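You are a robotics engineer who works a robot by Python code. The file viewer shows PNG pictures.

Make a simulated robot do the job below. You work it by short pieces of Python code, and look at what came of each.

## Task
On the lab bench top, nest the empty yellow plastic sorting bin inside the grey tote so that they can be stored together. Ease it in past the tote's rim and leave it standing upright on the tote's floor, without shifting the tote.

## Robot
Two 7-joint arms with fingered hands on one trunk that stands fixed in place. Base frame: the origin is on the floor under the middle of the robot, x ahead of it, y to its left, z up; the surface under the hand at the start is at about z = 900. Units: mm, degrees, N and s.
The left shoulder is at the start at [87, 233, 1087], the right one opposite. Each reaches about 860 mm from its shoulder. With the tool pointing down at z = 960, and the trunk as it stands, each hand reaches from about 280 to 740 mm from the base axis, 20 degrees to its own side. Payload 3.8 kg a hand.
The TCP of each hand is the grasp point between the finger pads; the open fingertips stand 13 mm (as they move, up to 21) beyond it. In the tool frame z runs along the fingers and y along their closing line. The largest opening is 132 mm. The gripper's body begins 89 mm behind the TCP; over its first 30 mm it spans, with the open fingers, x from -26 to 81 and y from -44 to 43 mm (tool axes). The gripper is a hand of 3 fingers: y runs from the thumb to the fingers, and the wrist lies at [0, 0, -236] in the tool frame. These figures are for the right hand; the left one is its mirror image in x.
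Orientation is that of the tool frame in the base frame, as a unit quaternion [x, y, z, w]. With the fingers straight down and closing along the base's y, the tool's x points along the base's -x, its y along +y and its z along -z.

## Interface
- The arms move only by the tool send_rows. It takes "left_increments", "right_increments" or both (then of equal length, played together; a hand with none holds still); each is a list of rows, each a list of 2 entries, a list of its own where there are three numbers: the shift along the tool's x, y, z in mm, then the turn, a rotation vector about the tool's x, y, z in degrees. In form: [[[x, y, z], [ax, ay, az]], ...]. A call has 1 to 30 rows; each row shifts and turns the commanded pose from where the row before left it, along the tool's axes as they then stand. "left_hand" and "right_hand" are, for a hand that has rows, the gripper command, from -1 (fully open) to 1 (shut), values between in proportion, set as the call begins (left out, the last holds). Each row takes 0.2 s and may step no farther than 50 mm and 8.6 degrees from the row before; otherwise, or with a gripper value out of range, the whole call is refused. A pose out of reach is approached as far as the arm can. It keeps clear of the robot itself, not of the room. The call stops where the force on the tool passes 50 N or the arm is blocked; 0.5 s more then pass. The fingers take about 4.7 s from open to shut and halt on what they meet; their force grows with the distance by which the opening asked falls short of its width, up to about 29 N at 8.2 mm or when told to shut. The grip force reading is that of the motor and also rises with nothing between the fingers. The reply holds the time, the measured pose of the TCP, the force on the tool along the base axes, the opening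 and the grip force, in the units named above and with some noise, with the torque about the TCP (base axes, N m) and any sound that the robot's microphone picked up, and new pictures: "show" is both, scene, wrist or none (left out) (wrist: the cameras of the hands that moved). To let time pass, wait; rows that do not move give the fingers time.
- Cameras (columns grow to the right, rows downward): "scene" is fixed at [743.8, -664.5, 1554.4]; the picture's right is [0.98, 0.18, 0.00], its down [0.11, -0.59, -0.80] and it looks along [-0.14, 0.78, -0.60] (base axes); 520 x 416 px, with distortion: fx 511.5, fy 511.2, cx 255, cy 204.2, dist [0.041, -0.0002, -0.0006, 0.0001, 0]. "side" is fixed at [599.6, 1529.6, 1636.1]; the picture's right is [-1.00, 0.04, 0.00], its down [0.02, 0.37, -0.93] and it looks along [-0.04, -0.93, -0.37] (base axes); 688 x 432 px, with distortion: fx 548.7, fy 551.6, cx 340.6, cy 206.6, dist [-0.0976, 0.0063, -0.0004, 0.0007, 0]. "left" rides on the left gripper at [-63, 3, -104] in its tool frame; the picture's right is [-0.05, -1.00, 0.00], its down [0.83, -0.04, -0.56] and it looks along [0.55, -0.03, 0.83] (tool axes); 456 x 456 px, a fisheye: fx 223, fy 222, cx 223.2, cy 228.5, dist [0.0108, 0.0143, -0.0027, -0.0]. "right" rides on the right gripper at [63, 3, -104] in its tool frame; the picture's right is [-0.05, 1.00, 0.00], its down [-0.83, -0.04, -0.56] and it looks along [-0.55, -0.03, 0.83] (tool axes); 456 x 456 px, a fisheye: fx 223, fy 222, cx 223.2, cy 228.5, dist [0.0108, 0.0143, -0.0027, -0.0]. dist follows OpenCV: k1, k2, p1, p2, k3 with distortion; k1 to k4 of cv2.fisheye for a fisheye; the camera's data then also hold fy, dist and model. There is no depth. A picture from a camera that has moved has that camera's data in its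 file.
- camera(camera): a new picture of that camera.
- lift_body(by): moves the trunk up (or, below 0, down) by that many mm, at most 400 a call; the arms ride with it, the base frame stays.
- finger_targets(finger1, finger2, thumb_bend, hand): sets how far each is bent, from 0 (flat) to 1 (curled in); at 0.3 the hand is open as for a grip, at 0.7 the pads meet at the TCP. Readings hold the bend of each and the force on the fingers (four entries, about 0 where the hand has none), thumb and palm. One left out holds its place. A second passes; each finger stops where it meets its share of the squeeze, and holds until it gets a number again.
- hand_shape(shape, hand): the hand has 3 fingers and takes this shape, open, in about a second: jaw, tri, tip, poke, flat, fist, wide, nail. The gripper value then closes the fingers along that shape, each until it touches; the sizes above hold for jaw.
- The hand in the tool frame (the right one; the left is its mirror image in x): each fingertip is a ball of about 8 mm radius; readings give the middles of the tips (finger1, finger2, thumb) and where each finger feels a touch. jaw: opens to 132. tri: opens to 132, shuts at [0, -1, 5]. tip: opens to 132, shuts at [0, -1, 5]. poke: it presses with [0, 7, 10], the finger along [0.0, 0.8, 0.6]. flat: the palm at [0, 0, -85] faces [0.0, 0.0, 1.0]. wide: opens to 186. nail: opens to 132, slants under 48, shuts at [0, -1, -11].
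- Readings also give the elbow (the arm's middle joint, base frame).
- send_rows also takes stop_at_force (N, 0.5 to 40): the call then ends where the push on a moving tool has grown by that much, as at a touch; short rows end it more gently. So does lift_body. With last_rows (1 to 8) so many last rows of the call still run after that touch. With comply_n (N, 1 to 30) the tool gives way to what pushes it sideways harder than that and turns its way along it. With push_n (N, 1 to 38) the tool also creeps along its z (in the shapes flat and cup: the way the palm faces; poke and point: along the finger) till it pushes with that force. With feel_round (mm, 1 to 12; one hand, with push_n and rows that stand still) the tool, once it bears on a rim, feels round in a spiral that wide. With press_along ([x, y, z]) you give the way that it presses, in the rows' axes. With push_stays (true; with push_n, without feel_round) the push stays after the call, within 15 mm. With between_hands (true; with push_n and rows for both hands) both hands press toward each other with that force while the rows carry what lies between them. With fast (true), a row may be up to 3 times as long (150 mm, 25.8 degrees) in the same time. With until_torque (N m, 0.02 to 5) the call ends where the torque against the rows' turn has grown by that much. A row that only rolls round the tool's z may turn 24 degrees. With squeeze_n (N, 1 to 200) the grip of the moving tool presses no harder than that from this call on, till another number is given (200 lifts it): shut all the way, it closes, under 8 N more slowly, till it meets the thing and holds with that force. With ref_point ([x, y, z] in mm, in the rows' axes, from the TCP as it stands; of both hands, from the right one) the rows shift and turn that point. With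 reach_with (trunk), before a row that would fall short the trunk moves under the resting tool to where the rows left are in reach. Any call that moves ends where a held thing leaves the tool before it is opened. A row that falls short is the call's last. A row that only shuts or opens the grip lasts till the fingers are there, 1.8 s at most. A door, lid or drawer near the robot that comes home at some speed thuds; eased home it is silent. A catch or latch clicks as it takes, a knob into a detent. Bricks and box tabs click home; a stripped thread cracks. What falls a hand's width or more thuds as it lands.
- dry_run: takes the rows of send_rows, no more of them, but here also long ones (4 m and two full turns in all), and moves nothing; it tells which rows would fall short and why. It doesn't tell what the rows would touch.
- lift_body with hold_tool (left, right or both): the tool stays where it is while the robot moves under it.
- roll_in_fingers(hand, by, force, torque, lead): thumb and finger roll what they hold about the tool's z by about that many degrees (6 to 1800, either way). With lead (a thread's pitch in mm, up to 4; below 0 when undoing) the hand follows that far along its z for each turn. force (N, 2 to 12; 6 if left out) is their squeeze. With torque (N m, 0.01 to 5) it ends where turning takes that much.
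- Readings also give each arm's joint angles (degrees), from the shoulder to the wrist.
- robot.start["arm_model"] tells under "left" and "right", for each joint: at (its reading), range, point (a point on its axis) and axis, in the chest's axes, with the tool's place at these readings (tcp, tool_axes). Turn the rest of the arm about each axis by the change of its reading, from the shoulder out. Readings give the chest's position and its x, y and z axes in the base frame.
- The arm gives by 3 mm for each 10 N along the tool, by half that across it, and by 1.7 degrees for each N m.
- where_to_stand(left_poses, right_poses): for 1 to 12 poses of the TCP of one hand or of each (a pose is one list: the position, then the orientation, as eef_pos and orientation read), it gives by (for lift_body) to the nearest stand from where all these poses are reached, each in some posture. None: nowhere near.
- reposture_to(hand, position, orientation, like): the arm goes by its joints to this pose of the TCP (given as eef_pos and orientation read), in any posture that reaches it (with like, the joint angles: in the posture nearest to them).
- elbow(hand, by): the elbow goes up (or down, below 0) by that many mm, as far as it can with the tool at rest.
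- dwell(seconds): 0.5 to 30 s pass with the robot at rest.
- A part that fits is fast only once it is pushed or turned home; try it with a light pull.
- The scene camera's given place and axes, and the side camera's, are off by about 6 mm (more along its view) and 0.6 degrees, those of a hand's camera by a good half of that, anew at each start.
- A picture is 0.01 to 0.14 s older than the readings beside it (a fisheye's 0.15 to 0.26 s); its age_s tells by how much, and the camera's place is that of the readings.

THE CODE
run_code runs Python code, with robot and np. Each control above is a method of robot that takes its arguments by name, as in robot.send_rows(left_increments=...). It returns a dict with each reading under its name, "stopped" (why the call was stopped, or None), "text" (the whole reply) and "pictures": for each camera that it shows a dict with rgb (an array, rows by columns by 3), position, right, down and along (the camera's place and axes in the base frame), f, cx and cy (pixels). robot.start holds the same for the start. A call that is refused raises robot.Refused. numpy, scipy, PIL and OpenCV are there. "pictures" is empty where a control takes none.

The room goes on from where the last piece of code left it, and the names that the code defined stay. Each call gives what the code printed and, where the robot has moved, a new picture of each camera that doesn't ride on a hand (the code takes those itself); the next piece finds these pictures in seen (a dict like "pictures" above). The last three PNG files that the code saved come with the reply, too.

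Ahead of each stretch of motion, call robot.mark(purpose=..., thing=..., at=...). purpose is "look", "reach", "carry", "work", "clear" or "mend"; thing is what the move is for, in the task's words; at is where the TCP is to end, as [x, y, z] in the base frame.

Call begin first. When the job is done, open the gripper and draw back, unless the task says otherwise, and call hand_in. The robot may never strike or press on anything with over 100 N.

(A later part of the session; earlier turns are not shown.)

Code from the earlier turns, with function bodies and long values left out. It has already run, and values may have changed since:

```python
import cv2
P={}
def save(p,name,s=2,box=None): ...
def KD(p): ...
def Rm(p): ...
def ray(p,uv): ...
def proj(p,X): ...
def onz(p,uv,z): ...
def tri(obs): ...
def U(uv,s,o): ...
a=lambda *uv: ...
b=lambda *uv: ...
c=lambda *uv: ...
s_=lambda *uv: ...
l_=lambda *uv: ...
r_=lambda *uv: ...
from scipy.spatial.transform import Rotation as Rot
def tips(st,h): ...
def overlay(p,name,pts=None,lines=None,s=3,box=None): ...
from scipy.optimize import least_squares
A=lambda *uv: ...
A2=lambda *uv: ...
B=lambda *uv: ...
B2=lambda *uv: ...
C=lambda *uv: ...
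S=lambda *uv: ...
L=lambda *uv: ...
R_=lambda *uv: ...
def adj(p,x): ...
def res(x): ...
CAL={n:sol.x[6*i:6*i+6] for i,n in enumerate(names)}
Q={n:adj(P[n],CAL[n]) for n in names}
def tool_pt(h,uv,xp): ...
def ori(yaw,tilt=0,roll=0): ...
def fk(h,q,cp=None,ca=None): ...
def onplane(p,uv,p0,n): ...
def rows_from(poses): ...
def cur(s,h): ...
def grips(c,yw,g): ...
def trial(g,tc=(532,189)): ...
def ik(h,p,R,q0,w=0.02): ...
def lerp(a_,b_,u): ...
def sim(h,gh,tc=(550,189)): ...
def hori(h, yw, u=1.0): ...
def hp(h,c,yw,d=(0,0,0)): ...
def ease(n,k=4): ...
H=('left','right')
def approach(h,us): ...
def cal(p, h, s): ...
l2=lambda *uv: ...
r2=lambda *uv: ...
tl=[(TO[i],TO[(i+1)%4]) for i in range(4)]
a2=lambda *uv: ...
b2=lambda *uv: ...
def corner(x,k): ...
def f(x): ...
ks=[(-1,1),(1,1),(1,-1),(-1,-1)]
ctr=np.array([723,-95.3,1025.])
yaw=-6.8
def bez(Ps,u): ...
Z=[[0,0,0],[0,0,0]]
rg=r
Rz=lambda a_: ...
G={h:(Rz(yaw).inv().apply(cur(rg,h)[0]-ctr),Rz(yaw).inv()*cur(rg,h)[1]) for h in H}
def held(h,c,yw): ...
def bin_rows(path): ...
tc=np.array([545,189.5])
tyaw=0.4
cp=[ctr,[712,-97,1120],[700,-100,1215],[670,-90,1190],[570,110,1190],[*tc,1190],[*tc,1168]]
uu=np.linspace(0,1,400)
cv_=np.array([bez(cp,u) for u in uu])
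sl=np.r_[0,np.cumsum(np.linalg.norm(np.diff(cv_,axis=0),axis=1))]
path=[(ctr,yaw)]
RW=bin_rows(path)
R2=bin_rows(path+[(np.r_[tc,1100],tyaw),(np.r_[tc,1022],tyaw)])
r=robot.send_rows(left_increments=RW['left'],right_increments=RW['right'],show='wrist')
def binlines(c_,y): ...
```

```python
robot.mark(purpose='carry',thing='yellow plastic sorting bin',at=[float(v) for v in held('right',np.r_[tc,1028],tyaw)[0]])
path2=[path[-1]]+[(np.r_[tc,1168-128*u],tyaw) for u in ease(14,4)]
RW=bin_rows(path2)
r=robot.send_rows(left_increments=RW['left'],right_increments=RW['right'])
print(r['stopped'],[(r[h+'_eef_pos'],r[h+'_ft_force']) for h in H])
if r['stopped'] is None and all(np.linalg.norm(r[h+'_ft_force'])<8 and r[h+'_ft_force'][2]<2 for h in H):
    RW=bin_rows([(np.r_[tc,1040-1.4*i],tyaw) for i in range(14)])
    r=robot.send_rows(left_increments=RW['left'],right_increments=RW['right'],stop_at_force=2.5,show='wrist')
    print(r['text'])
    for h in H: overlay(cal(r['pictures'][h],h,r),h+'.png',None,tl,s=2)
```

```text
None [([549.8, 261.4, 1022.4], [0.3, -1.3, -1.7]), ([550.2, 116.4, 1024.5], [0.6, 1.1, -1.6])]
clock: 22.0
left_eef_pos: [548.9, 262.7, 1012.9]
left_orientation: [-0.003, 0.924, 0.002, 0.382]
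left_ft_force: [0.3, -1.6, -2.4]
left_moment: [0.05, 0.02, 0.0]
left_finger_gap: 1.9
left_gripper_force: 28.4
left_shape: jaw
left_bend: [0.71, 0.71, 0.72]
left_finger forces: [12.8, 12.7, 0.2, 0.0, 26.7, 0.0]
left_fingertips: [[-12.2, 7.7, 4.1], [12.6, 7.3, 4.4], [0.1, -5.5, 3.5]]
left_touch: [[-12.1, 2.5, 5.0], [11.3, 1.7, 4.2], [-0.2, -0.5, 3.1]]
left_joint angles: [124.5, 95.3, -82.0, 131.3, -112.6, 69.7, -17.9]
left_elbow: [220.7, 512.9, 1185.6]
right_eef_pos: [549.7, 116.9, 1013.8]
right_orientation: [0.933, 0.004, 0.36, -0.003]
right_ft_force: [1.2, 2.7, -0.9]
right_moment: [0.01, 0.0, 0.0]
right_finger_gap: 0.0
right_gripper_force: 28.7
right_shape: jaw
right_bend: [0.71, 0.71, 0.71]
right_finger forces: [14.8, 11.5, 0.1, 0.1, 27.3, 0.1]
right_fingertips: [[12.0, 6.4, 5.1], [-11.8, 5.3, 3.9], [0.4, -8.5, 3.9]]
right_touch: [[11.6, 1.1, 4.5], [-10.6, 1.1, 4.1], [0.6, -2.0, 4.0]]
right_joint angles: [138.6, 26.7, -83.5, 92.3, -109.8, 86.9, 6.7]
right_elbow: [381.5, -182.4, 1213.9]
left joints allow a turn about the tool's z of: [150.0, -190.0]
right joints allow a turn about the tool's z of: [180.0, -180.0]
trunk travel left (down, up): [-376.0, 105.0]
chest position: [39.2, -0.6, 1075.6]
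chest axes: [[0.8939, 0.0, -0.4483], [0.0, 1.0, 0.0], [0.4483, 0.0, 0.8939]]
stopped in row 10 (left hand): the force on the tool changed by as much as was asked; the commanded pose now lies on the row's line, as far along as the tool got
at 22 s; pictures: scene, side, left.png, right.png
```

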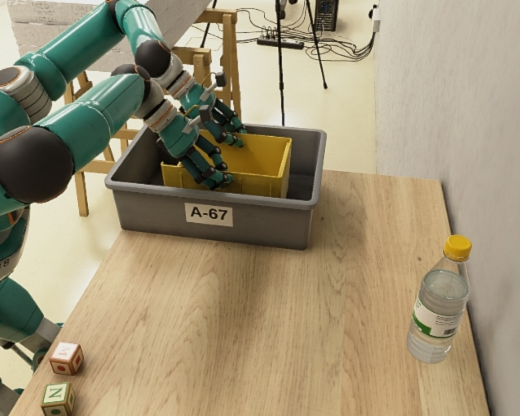

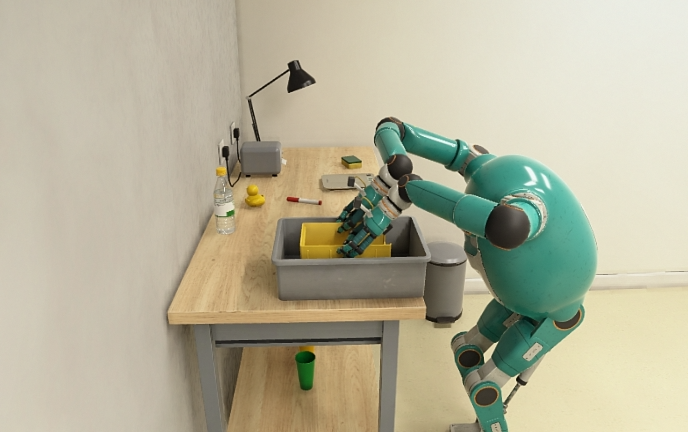

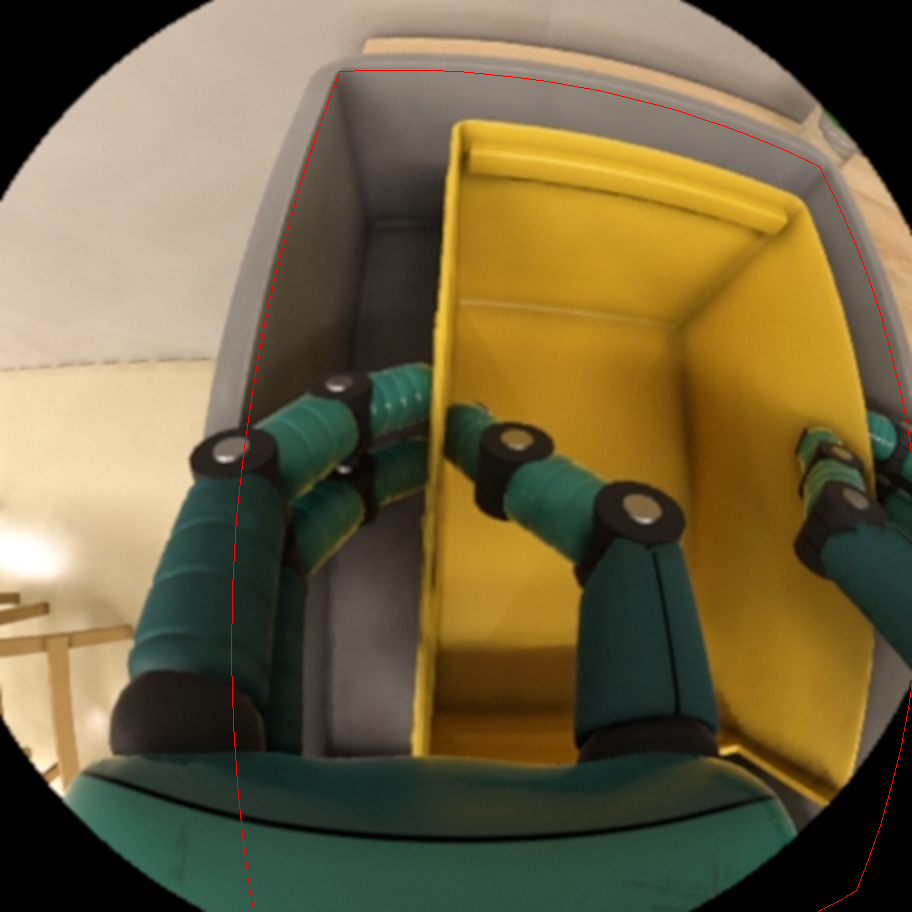

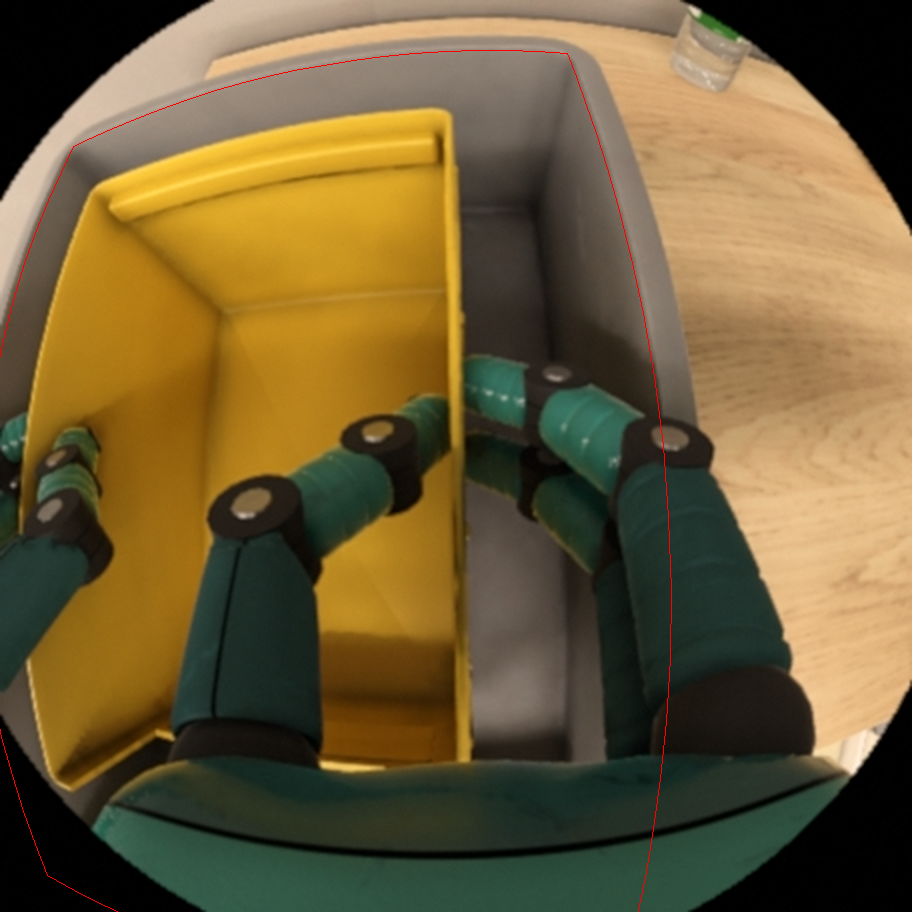

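```python
RW=bin_rows([(np.r_[tc,1030-dz],tyaw) for dz in (0,.8,1.6)])
r=robot.send_rows(left_increments=RW['left']+[Z]*3,right_increments=RW['right']+[Z]*3)
print(r['text'])
```

```text
clock: 23.1
left_eef_pos: [548.5, 263.4, 1011.2]
left_orientation: [-0.004, 0.924, 0.003, 0.382]
left_ft_force: [0.3, -1.8, 2.1]
left_mean force: [0.4, -2.06, 1.88]
left_moment: [0.02, -0.01, 0.01]
left_finger_gap: 1.9
left_gripper_force: 28.7
left_shape: jaw
left_bend: [0.71, 0.71, 0.71]
left_finger forces: [12.4, 12.7, 0.1, 0.0, 27.4, 0.1]
left_fingertips: [[-12.2, 7.7, 4.1], [12.6, 7.3, 4.4], [0.1, -5.5, 3.5]]
left_touch: [[-11.9, 2.7, 3.6], [11.7, 1.3, 3.3], [-0.1, -1.3, 2.8]]
left_joint angles: [124.3, 95.3, -82.0, 131.3, -112.8, 69.6, -17.8]
left_elbow: [220.7, 512.9, 1185.6]
right_eef_pos: [548.3, 116.1, 1014.0]
right_orientation: [0.933, 0.004, 0.36, -0.004]
right_ft_force: [0.3, 2.6, -0.5]
right_mean force: [0.74, 3.22, -0.84]
right_moment: [0.0, -0.01, -0.07]
right_finger_gap: 0.0
right_gripper_force: 28.8
right_shape: jaw
right_bend: [0.71, 0.71, 0.71]
right_finger forces: [14.6, 10.7, 0.0, 0.1, 28.1, 0.0]
right_fingertips: [[12.0, 6.4, 5.1], [-11.8, 5.3, 3.9], [0.4, -8.5, 3.9]]
right_touch: [[11.9, 1.4, 5.4], [-11.2, 0.9, 4.4], [0.7, -2.2, 3.7]]
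right_joint angles: [138.6, 26.8, -83.5, 92.6, -109.8, 86.9, 6.8]
right_elbow: [384.8, -184.7, 1212.8]
left joints allow a turn about the tool's z of: [150.0, -190.0]
right joints allow a turn about the tool's z of: [180.0, -180.0]
trunk travel left (down, up): [-376.0, 105.0]
chest position: [39.1, -0.6, 1075.7]
chest axes: [[0.8939, 0.0, -0.4482], [0.0, 1.0, 0.0], [0.4482, 0.0, 0.8939]]
at 23 s; pictures: scene, side
```

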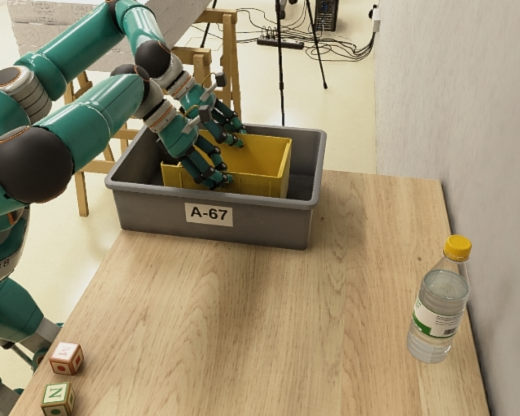

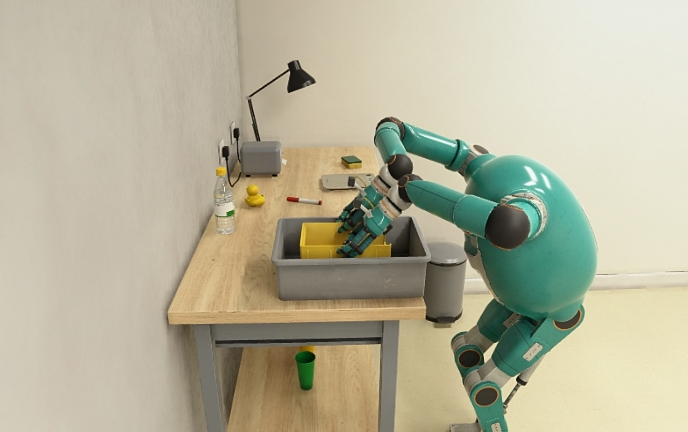

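```python
END={'left':np.array([505,292,1145.]),'right':np.array([505,55,1145.])}
RW={}
for h in H:
    p0,R_0=cur(r,h)
    cps=[p0,p0+[0,0,70],p0+[-5,0,110],END[h]]
    RW[h]=rows_from([(p0,R_0)]+[(bez(cps,u),R_0) for u in ease(18,2)])
d=robot.dry_run(left_increments=RW['left'],right_increments=RW['right'])['text']; print(d)
assert d.startswith('every row')
robot.mark(purpose='clear',thing='yellow plastic sorting bin',at=[float(v) for v in END['right']])
r=robot.send_rows(left_increments=[Z],right_increments=[Z],left_hand=0.72,right_hand=0.72)
print(r['stopped'],[(r[h+'_finger_gap'],r[h+'_finger forces'],r[h+'_ft_force']) for h in H])
if all(r[h+'_finger_gap']>12 and max(r[h+'_finger forces'])<1 for h in H):
    r=robot.send_rows(left_increments=RW['left'],right_increments=RW['right'],left_hand=-1,right_hand=-1,show='wrist')
    print(r['text'])
    bl=binlines(np.r_[543,189.5,1029],tyaw)
    overlay(cal(r['pictures']['left'],'left',r),'left.png',None,tl+bl,s=2)
    overlay(adj(robot.camera(camera='side')['pictures']['side'],CAL['side']),'b.png',None,tl+bl,s=5,box=(200,150,450,330))
    overlay(adj(robot.camera(camera='scene')['pictures']['scene'],CAL['scene']),'a.png',None,tl+bl,s=4,box=(80,70,350,280))
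```

```text
every row is in reach
left fingertips at the last pose, as now bent (base frame): [[517.0, 299.0, 1149.0], [500.0, 298.0, 1132.0], [508.0, 286.0, 1141.0]]
right fingertips at the last pose, as now bent (base frame): [[519.0, 50.0, 1148.0], [500.0, 50.0, 1132.0], [509.0, 64.0, 1140.0]]
None [(16.7, [0.1, 0.1, 0.0, 0.1, 0.0, 0.0], [-0.1, -0.2, 0.1]), (19.9, [0.1, 0.1, 0.0, 0.1, 0.0, 0.1], [-0.1, -0.1, 0.1])]
clock: 28.9
left_eef_pos: [504.1, 291.3, 1143.0]
left_orientation: [-0.004, 0.924, 0.003, 0.383]
left_ft_force: [0.0, -0.1, -0.4]
left_moment: [0.04, -0.03, -0.01]
left_finger_gap: 131.6
left_gripper_force: 0.1
left_shape: jaw
left_bend: [0.3, 0.3, 0.3]
left_finger forces: [0.0, 0.0, 0.1, 0.0, 0.0, 0.0]
left_fingertips: [[-11.8, 74.4, 5.3], [11.3, 73.8, 5.3], [0.7, -75.8, 3.3]]
left_joint angles: [136.0, 101.1, -69.2, 125.3, -91.5, 84.0, -32.7]
left_elbow: [182.1, 522.6, 1202.2]
right_eef_pos: [507.5, 55.0, 1141.5]
right_orientation: [0.933, 0.003, 0.36, -0.003]
right_ft_force: [-0.8, 0.1, 0.3]
right_moment: [-0.02, -0.01, 0.0]
right_finger_gap: 131.5
right_gripper_force: 0.0
right_shape: jaw
right_bend: [0.3, 0.3, 0.3]
right_finger forces: [0.0, 0.0, 0.0, 0.0, 0.1, 0.0]
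right_fingertips: [[12.5, 74.2, 5.5], [-12.2, 74.0, 5.2], [-0.1, -74.8, 4.2]]
right_joint angles: [147.8, 39.0, -73.6, 98.9, -97.7, 96.9, 0.5]
right_elbow: [353.0, -240.1, 1273.6]
left joints allow a turn about the tool's z of: [140.0, -200.0]
right joints allow a turn about the tool's z of: [170.0, -170.0]
trunk travel left (down, up): [-376.0, 105.0]
chest position: [39.1, -0.6, 1075.6]
chest axes: [[0.894, 0.0, -0.4482], [0.0, 1.0, 0.0], [0.4482, 0.0, 0.894]]
at 29 s; pictures: scene, side, left.png, b.png, a.png
```

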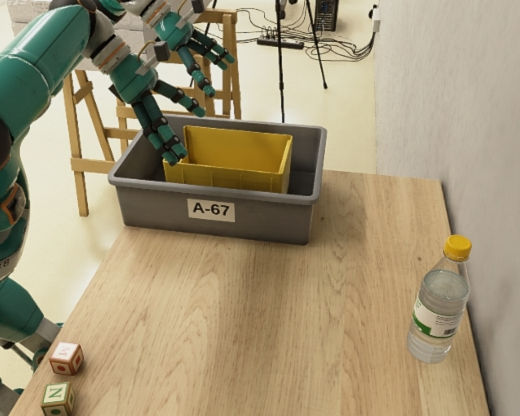

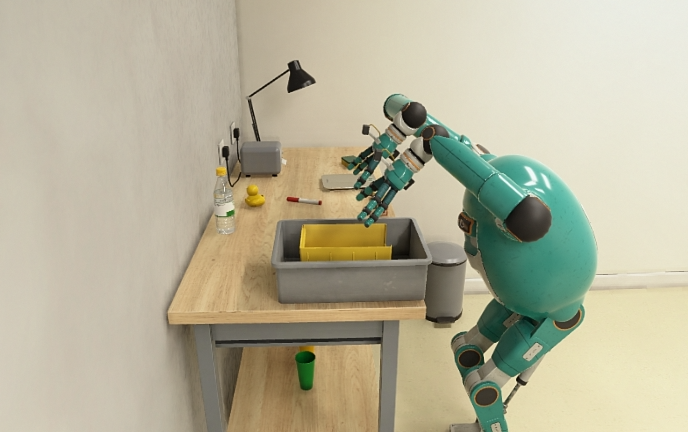

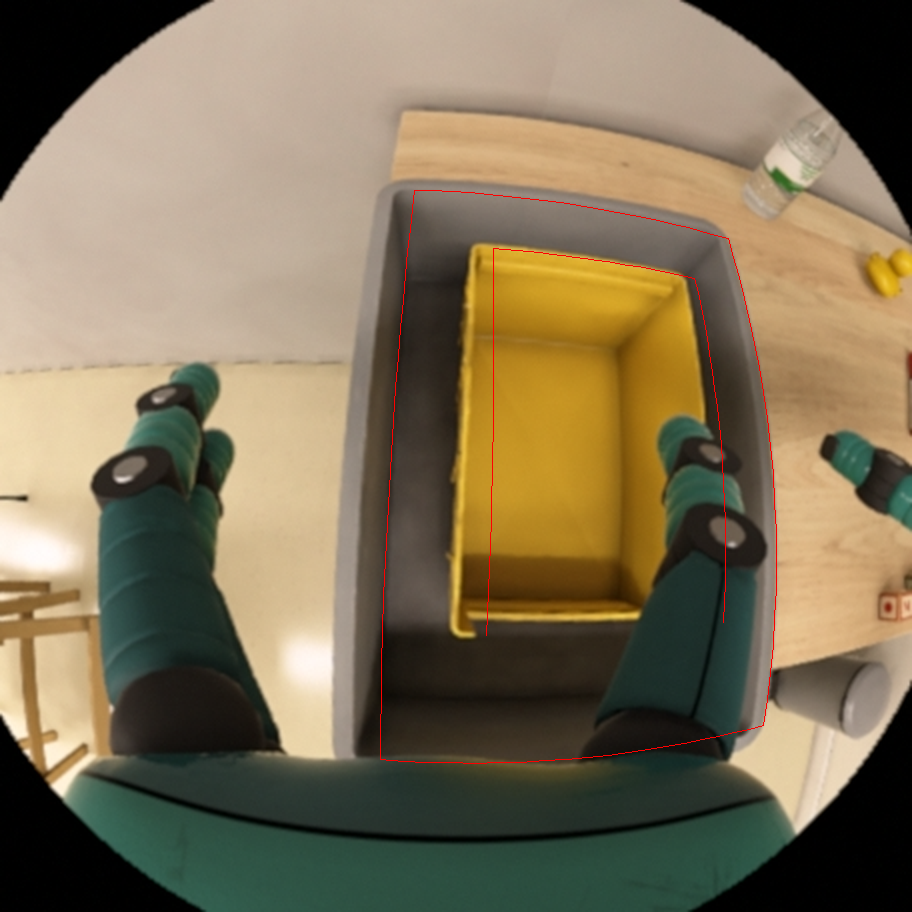

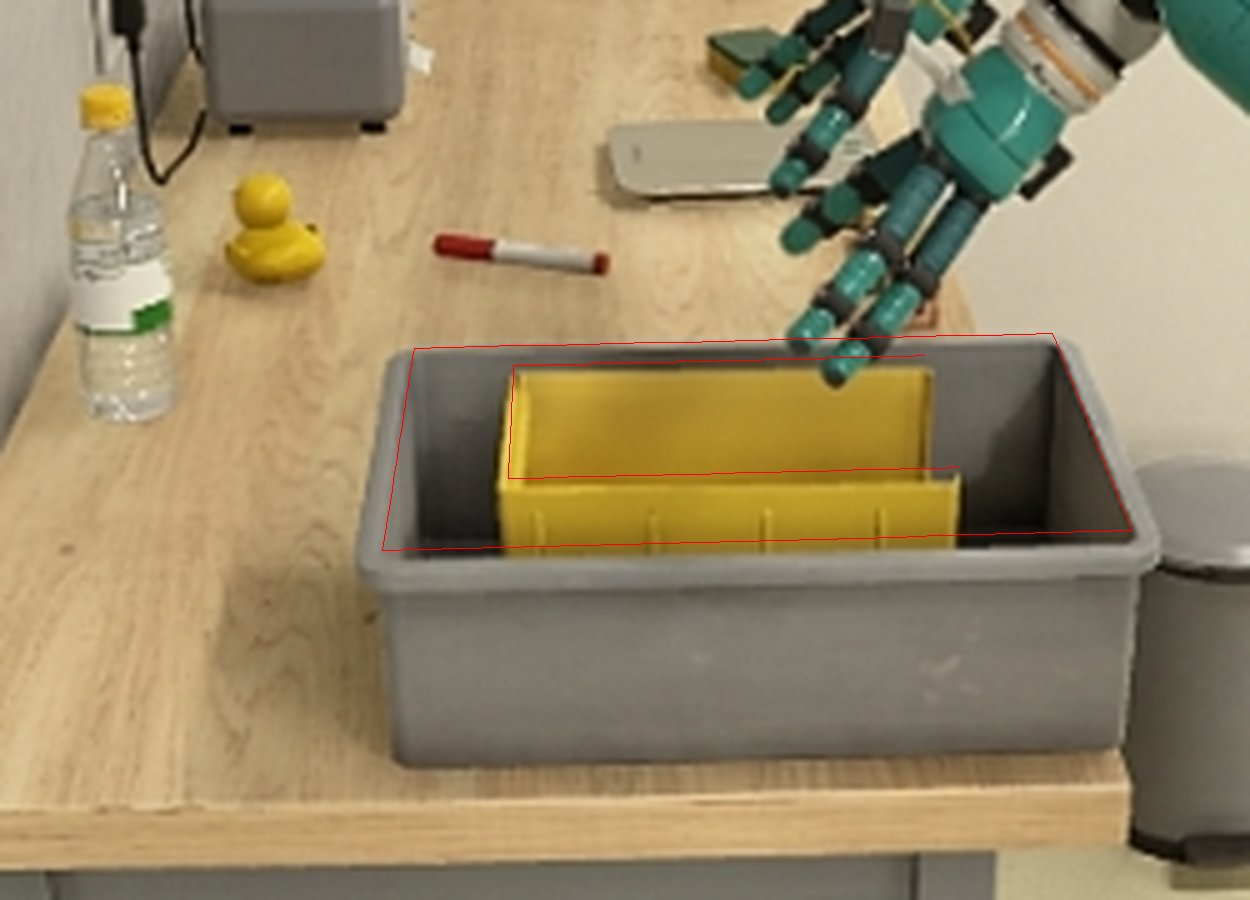

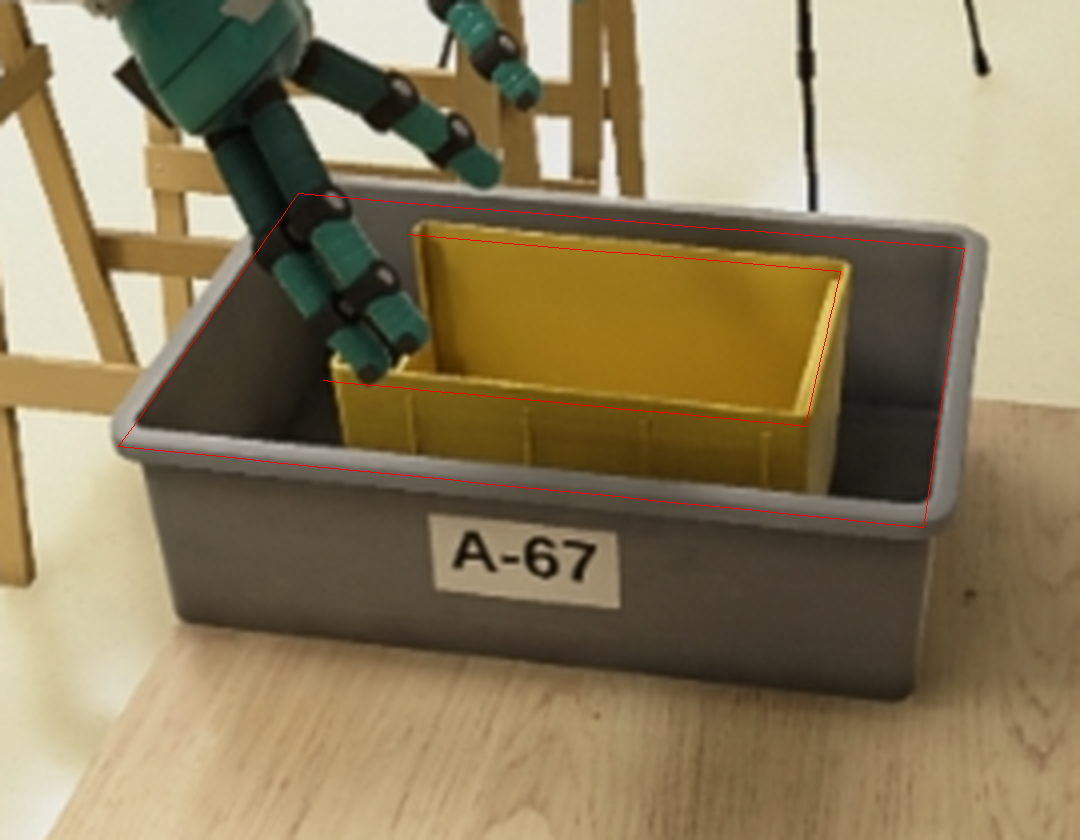

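```python
rE=r
def avg(n,k=4):
    ps_=[robot.camera(camera=n)['pictures'][n] for _ in range(k)]; p=dict(ps_[0]); p['rgb']=np.mean([q['rgb'] for q in ps_],0).astype(np.uint8); return p
def gray(p): return cv2.cvtColor(p['rgb'],cv2.COLOR_RGB2GRAY).astype(np.float32)
def track(p0,p1,uv,w=7,sr=9,k=6):
    u,v=int(round(uv[0])),int(round(uv[1])); up=lambda im:cv2.resize(im,None,fx=k,fy=k,interpolation=cv2.INTER_CUBIC)
    T=up(gray(p0)[v-w:v+w+1,u-w:u+w+1]); I=up(gray(p1)[v-w-sr:v+w+sr+1,u-w-sr:u+w+sr+1])
    m=cv2.matchTemplate(I,T,cv2.TM_CCOEFF_NORMED); _,mx,_,loc=cv2.minMaxLoc(m); return np.array(loc)/k-sr,mx
feat=[('scene',A2(773,663)[1],985),('scene',A2(1013,783)[1],942),('scene',A2(895,718)[1],964),('scene',A2(1385,895)[1],900),('scene',A2(460,795)[1],900),('scene',A2(1478,305)[1],1019),
      ('side',B(398,748)[1],900),('side',B(362,560)[1],1012),('side',B(1112,733)[1],900),('side',B(400,340)[1],1019)]
def tote_shift():
    N={n:avg(n) for n in('scene','side')}; ob=[]
    for n,uv,z in feat:
        d,mx=track(P[n],N[n],uv); X=onz(Q[n],uv,z); X1=onz(Q[n],np.array(uv)+d,z); ob.append((n,X,np.array(uv)+d)); print(n,X.round(0),(X1-X)[:2].round(1),round(mx,2))
    c0=np.array([532,189,0.])
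    s=least_squares(lambda x:np.concatenate([proj(Q[n],c0+Rz(x[2]).apply(X-c0)+[x[0],x[1],0])[0]-uv for n,X,uv in ob]),[0,0,0],loss='soft_l1',f_scale=.3)
    print('tote shift x,y,yaw',s.x.round(2)); return s.x,N
sh,N=tote_shift()
pl=cal(robot.camera(camera='left')['pictures']['left'],'left',rE)
c0=np.array([532,189,0.]); mv=lambda X:c0+Rz(sh[2]).apply(X-c0)+[sh[0],sh[1],0]
overlay(pl,'left.png',None,[(mv(a_),mv(b_)) for a_,b_ in tl],s=2.5)
for uv in [(366,260),(351,370),(340,500),(333,680)]: print('outer rim now',onz(pl,U(uv,2,(0,0)),1016).round(1))
for uv in [(360,20),(357,200),(370,420),(402,660)]: print('outer rim at start',onz(Q['left'],L(*uv)[1],1016).round(1))
save(N['side'],'b.png',10,(262,240,322,310))
```

```text
scene [485.  65. 985.] [ 1.  13.5] 1.0
scene [576.  62. 942.] [ 1.3 14. ] 1.0
scene [531.  66. 964.] [ 0.8 13.8] 0.98
scene [719.  71. 900.] [-0.  14.7] 0.99
scene [349.  66. 900.] [ 0.7 13.5] 0.99
scene [ 728.  324. 1019.] [-0.6 15. ] 1.0
side [718. 310. 900.] [-0.1 14.6] 0.99
side [ 730.  317. 1012.] [-0.7 15.1] 0.9
side [349. 313. 900.] [-0.3 13.2] 0.98
side [ 728.   53. 1019.] [14.4  9.2] 0.77
tote shift x,y,yaw [ 0.23 13.95  0.27]
outer rim now [ 653.4  346.  1016. ]
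outer rim now [ 572.8  345.7 1016. ]
outer rim now [ 495.4  344.6 1016. ]
outer rim now [ 392.8  343.8 1016. ]
outer rim at start [ 687.   331.7 1016. ]
outer rim at start [ 625.4  331.3 1016. ]
outer rim at start [ 549.7  330.5 1016. ]
outer rim at start [ 437.3  330.  1016. ]
at 29 s; pictures: left.png, b.png
```

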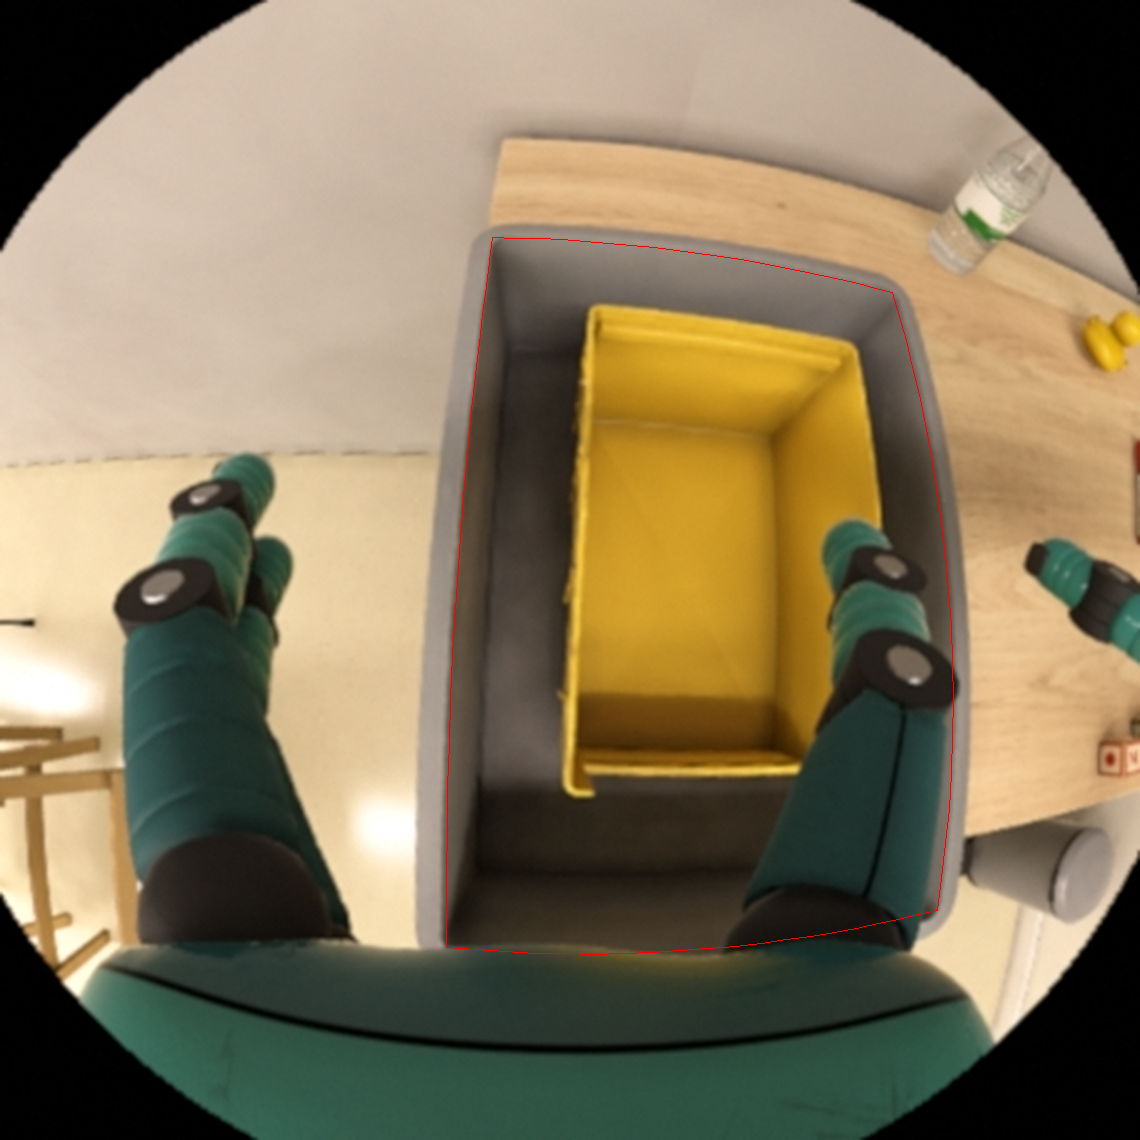

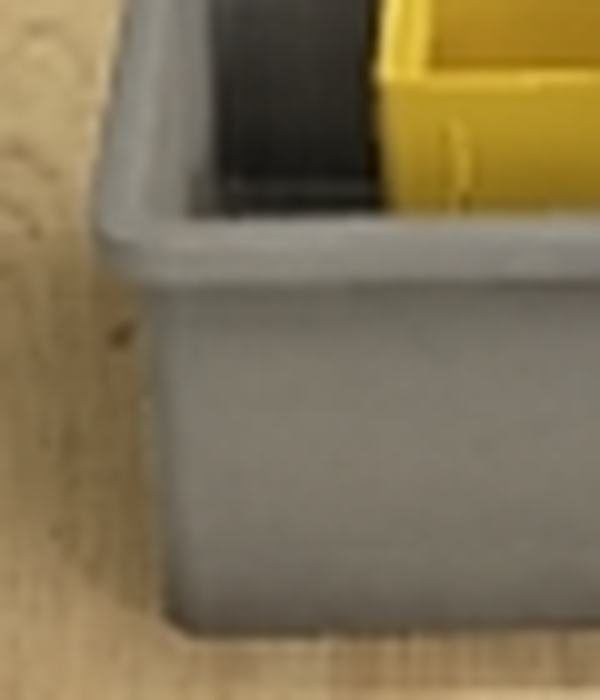

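```python
p0,R_0=cur(rE,'left')
p1=np.array([547,292,1023.]); p2=np.array([547,267.5,1023.])
pts_=[bez([p0,[540,297,1100],[547,298,1050],p1],u) for u in ease(11,3)]+[p1+(p2-p1)*u for u in ease(12,2)]
rows=rows_from([(p0,R_0)]+[(p,R_0) for p in pts_])
d=robot.dry_run(left_increments=rows)['text']; print(d); assert d.startswith('every row')
robot.mark(purpose='mend',thing='grey tote',at=[float(v) for v in p2])
r=robot.send_rows(left_increments=rows,show='wrist')
print(r['stopped'],{k:r.get('left_'+k) for k in ('eef_pos','ft_force','finger forces','touch','fingertips')})
sh,N=tote_shift()
overlay(cal(r['pictures']['left'],'left',r),'left.png',None,tl,s=2)
overlay(adj(N['side'],CAL['side']),'b.png',None,tl,s=5,box=(200,150,450,330))
```

```text
every row is in reach
left fingertips at the last pose, as now bent (base frame): [[560.0, 341.0, 1028.0], [543.0, 341.0, 1011.0], [552.0, 192.0, 1021.0]]
None {'eef_pos': [548.9, 268.6, 1024.6], 'ft_force': [-0.4, 2.9, 1.1], 'finger forces': [0.0, 3.3, 0.1, 0.2, 0.0, 0.0], 'touch': [None, [12.1, 65.9, -5.7], None], 'fingertips': [[-11.8, 74.4, 5.3], [11.3, 73.8, 5.3], [0.7, -75.8, 3.3]]}
scene [485.  65. 985.] [0.7 4.4] 0.99
scene [576.  62. 942.] [1.  4.2] 1.0
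scene [531.  66. 964.] [0.9 4.3] 0.98
scene [719.  71. 900.] [-0.1  4.8] 0.98
scene [349.  66. 900.] [0.7 4.4] 0.99
scene [ 728.  324. 1019.] [0.4 4.6] 1.0
side [718. 310. 900.] [0.5 4.9] 0.99
side [ 730.  317. 1012.] [0.1 3.6] 0.92
side [349. 313. 900.] [0.1 3.3] 0.99
side [ 728.   53. 1019.] [14.6 -0.8] 0.77
tote shift x,y,yaw [0.56 4.37 0.08]
at 34 s; pictures: scene, side, left.png, b.png
```

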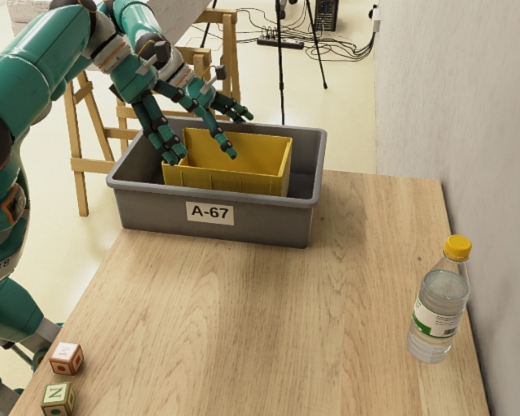

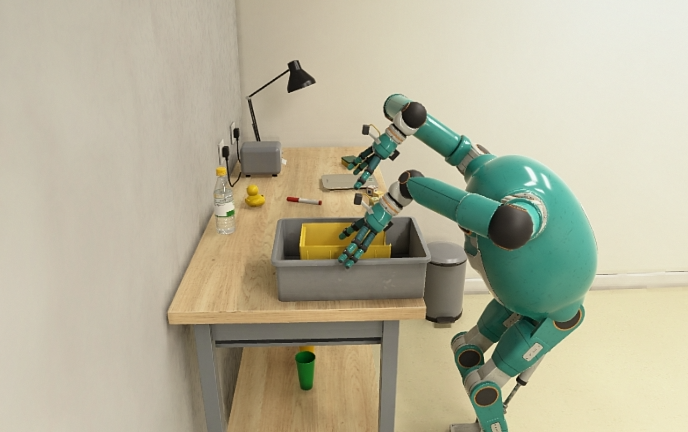

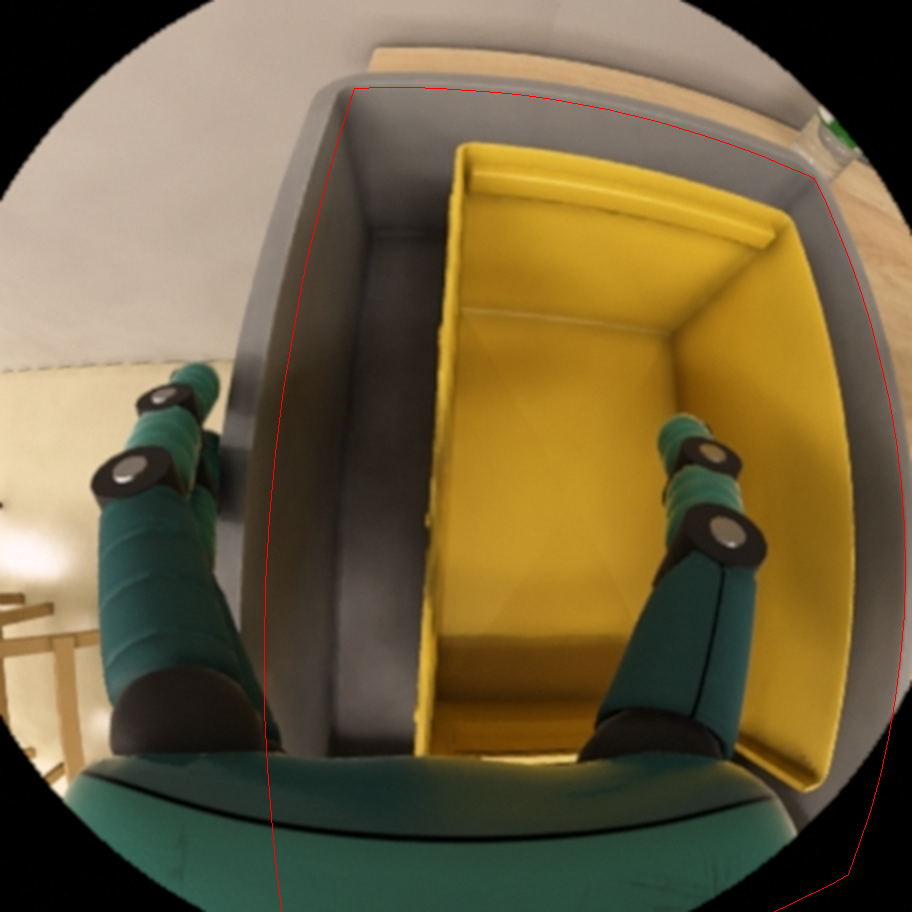

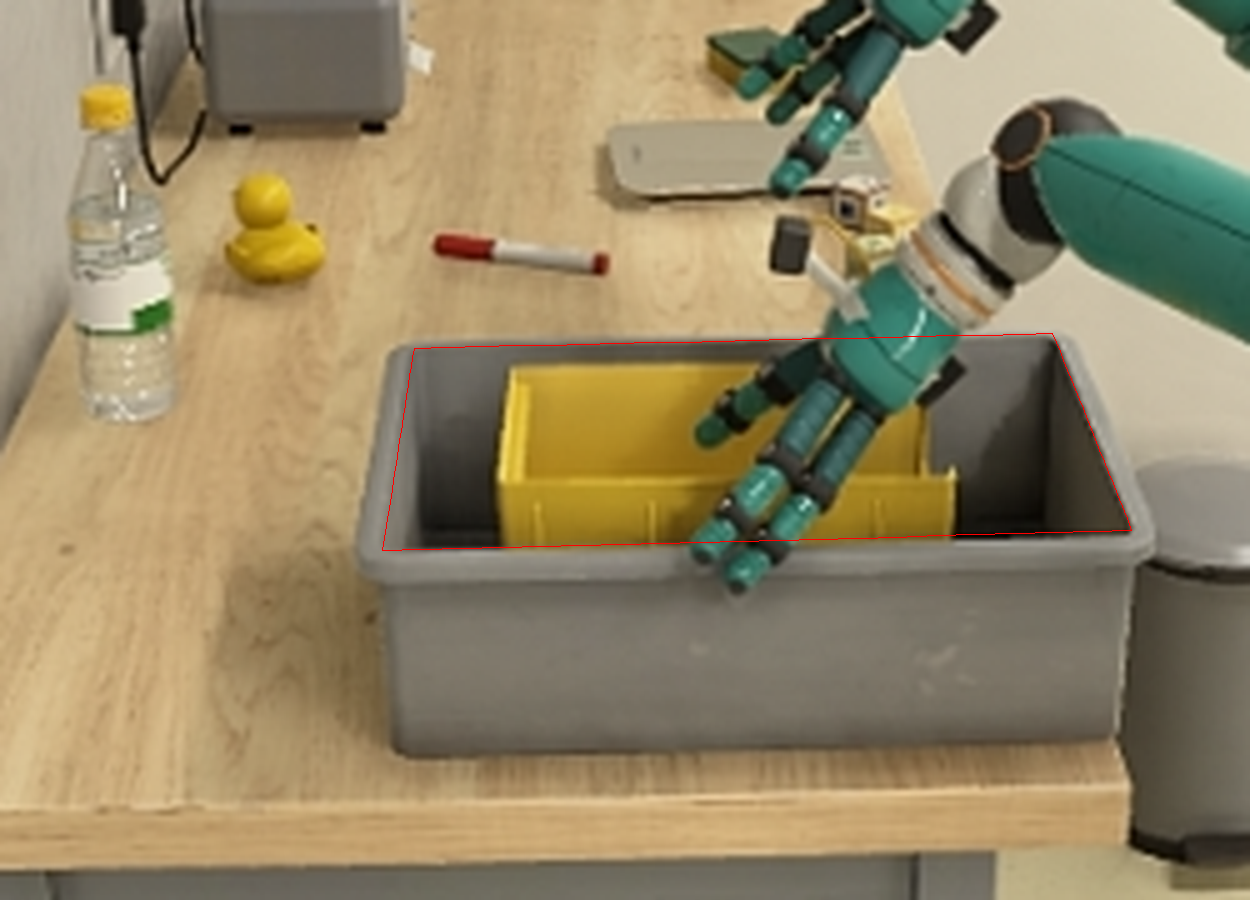

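```python
p0,R_0=cur(r,'left'); p2=p0+[0,-4.4,0]
robot.mark(purpose='mend',thing='grey tote',at=[float(v) for v in p2])
r=robot.send_rows(left_increments=rows_from([(p0,R_0)]+[(p0+(p2-p0)*u,R_0) for u in (.33,.7,1)]))
print(r['stopped'],r['left_eef_pos'],r['left_ft_force'])
feat=feat[:-1]
sh,N=tote_shift()
if abs(sh[1])<2:
    p0,R_0=cur(r,'left'); pe=np.array([515,292,1145.])
    rows=rows_from([(p0,R_0)]+[(bez([p0,p0+[0,22,12],p0+[-8,26,70],pe],u),R_0) for u in ease(10,3)])
    robot.mark(purpose='clear',thing='grey tote',at=[float(v) for v in pe])
    r=robot.send_rows(left_increments=rows,show='wrist')
    print(r['text'])
    sh,N=tote_shift()
    bl=binlines(np.r_[545,189.5,1029],tyaw)
    overlay(cal(r['pictures']['left'],'left',r),'left.png',None,tl+bl,s=2)
    overlay(adj(N['side'],CAL['side']),'b.png',None,tl+bl,s=5,box=(200,150,450,330))
    overlay(adj(N['scene'],CAL['scene']),'a.png',None,tl+bl,s=4,box=(80,70,350,280))
```

```text
None [548.5, 263.4, 1024.5] [-1.0, 3.0, 0.8]
scene [485.  65. 985.] [0.9 0.2] 1.0
scene [576.  62. 942.] [ 1.  -0.3] 1.0
scene [531.  66. 964.] [0.9 0.2] 0.99
scene [719.  71. 900.] [0. 0.] 0.99
scene [349.  66. 900.] [0.7 0.1] 1.0
scene [ 728.  324. 1019.] [0.7 0.1] 1.0
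side [718. 310. 900.] [ 0.9 -0. ] 1.0
side [ 730.  317. 1012.] [ 0.4 -0. ] 0.95
side [349. 313. 900.] [-0.1 -0.8] 0.99
tote shift x,y,yaw [0.63 0.1  0.03]
clock: 37.0
left_eef_pos: [514.1, 293.6, 1141.6]
left_orientation: [-0.004, 0.924, 0.002, 0.382]
left_ft_force: [0.2, 0.7, -0.2]
left_moment: [-0.02, 0.03, -0.01]
left_finger_gap: 131.5
left_gripper_force: 0.1
left_shape: jaw
left_bend: [0.3, 0.3, 0.3]
left_finger forces: [0.0, 0.0, 0.0, 0.0, 0.1, 0.0]
left_fingertips: [[-11.8, 74.4, 5.3], [12.1, 73.9, 4.4], [0.7, -75.8, 3.3]]
left_joint angles: [138.7, 100.4, -73.4, 123.5, -92.2, 82.6, -33.6]
left_elbow: [188.7, 518.4, 1207.6]
right_eef_pos: [507.5, 55.6, 1141.9]
right_orientation: [0.933, 0.004, 0.359, -0.002]
right_ft_force: [-0.1, 0.0, 0.2]
right_moment: [0.02, -0.01, 0.0]
right_finger_gap: 131.5
right_gripper_force: 0.0
right_shape: jaw
right_bend: [0.3, 0.3, 0.3]
right_finger forces: [0.0, 0.0, 0.0, 0.0, 0.1, 0.1]
right_fingertips: [[12.5, 74.2, 5.5], [-12.2, 74.0, 5.2], [-0.1, -74.8, 4.2]]
right_joint angles: [147.8, 38.9, -73.6, 98.7, -97.6, 97.0, 0.4]
right_elbow: [353.0, -240.1, 1273.6]
left joints allow a turn about the tool's z of: [130.0, -200.0]
trunk travel left (down, up): [-376.0, 105.0]
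chest position: [39.2, -0.6, 1075.4]
chest axes: [[0.8937, 0.0, -0.4486], [0.0, 1.0, 0.0], [0.4486, 0.0, 0.8937]]
scene [485.  65. 985.] [0.9 0.2] 1.0
scene [576.  62. 942.] [0.6 0.1] 1.0
scene [531.  66. 964.] [0.9 0.2] 0.99
scene [719.  71. 900.] [0. 0.] 0.99
scene [349.  66. 900.] [0.7 0.1] 1.0
scene [ 728.  324. 1019.] [0.7 0.1] 1.0
side [718. 310. 900.] [ 0.4 -0. ] 1.0
side [ 730.  317. 1012.] [ 0.4 -0. ] 0.95
side [349. 313. 900.] [-0.1 -0.8] 0.99
tote shift x,y,yaw [0.53 0.16 0.03]
at 37 s; pictures: scene, side, left.png, b.png, a.png
```

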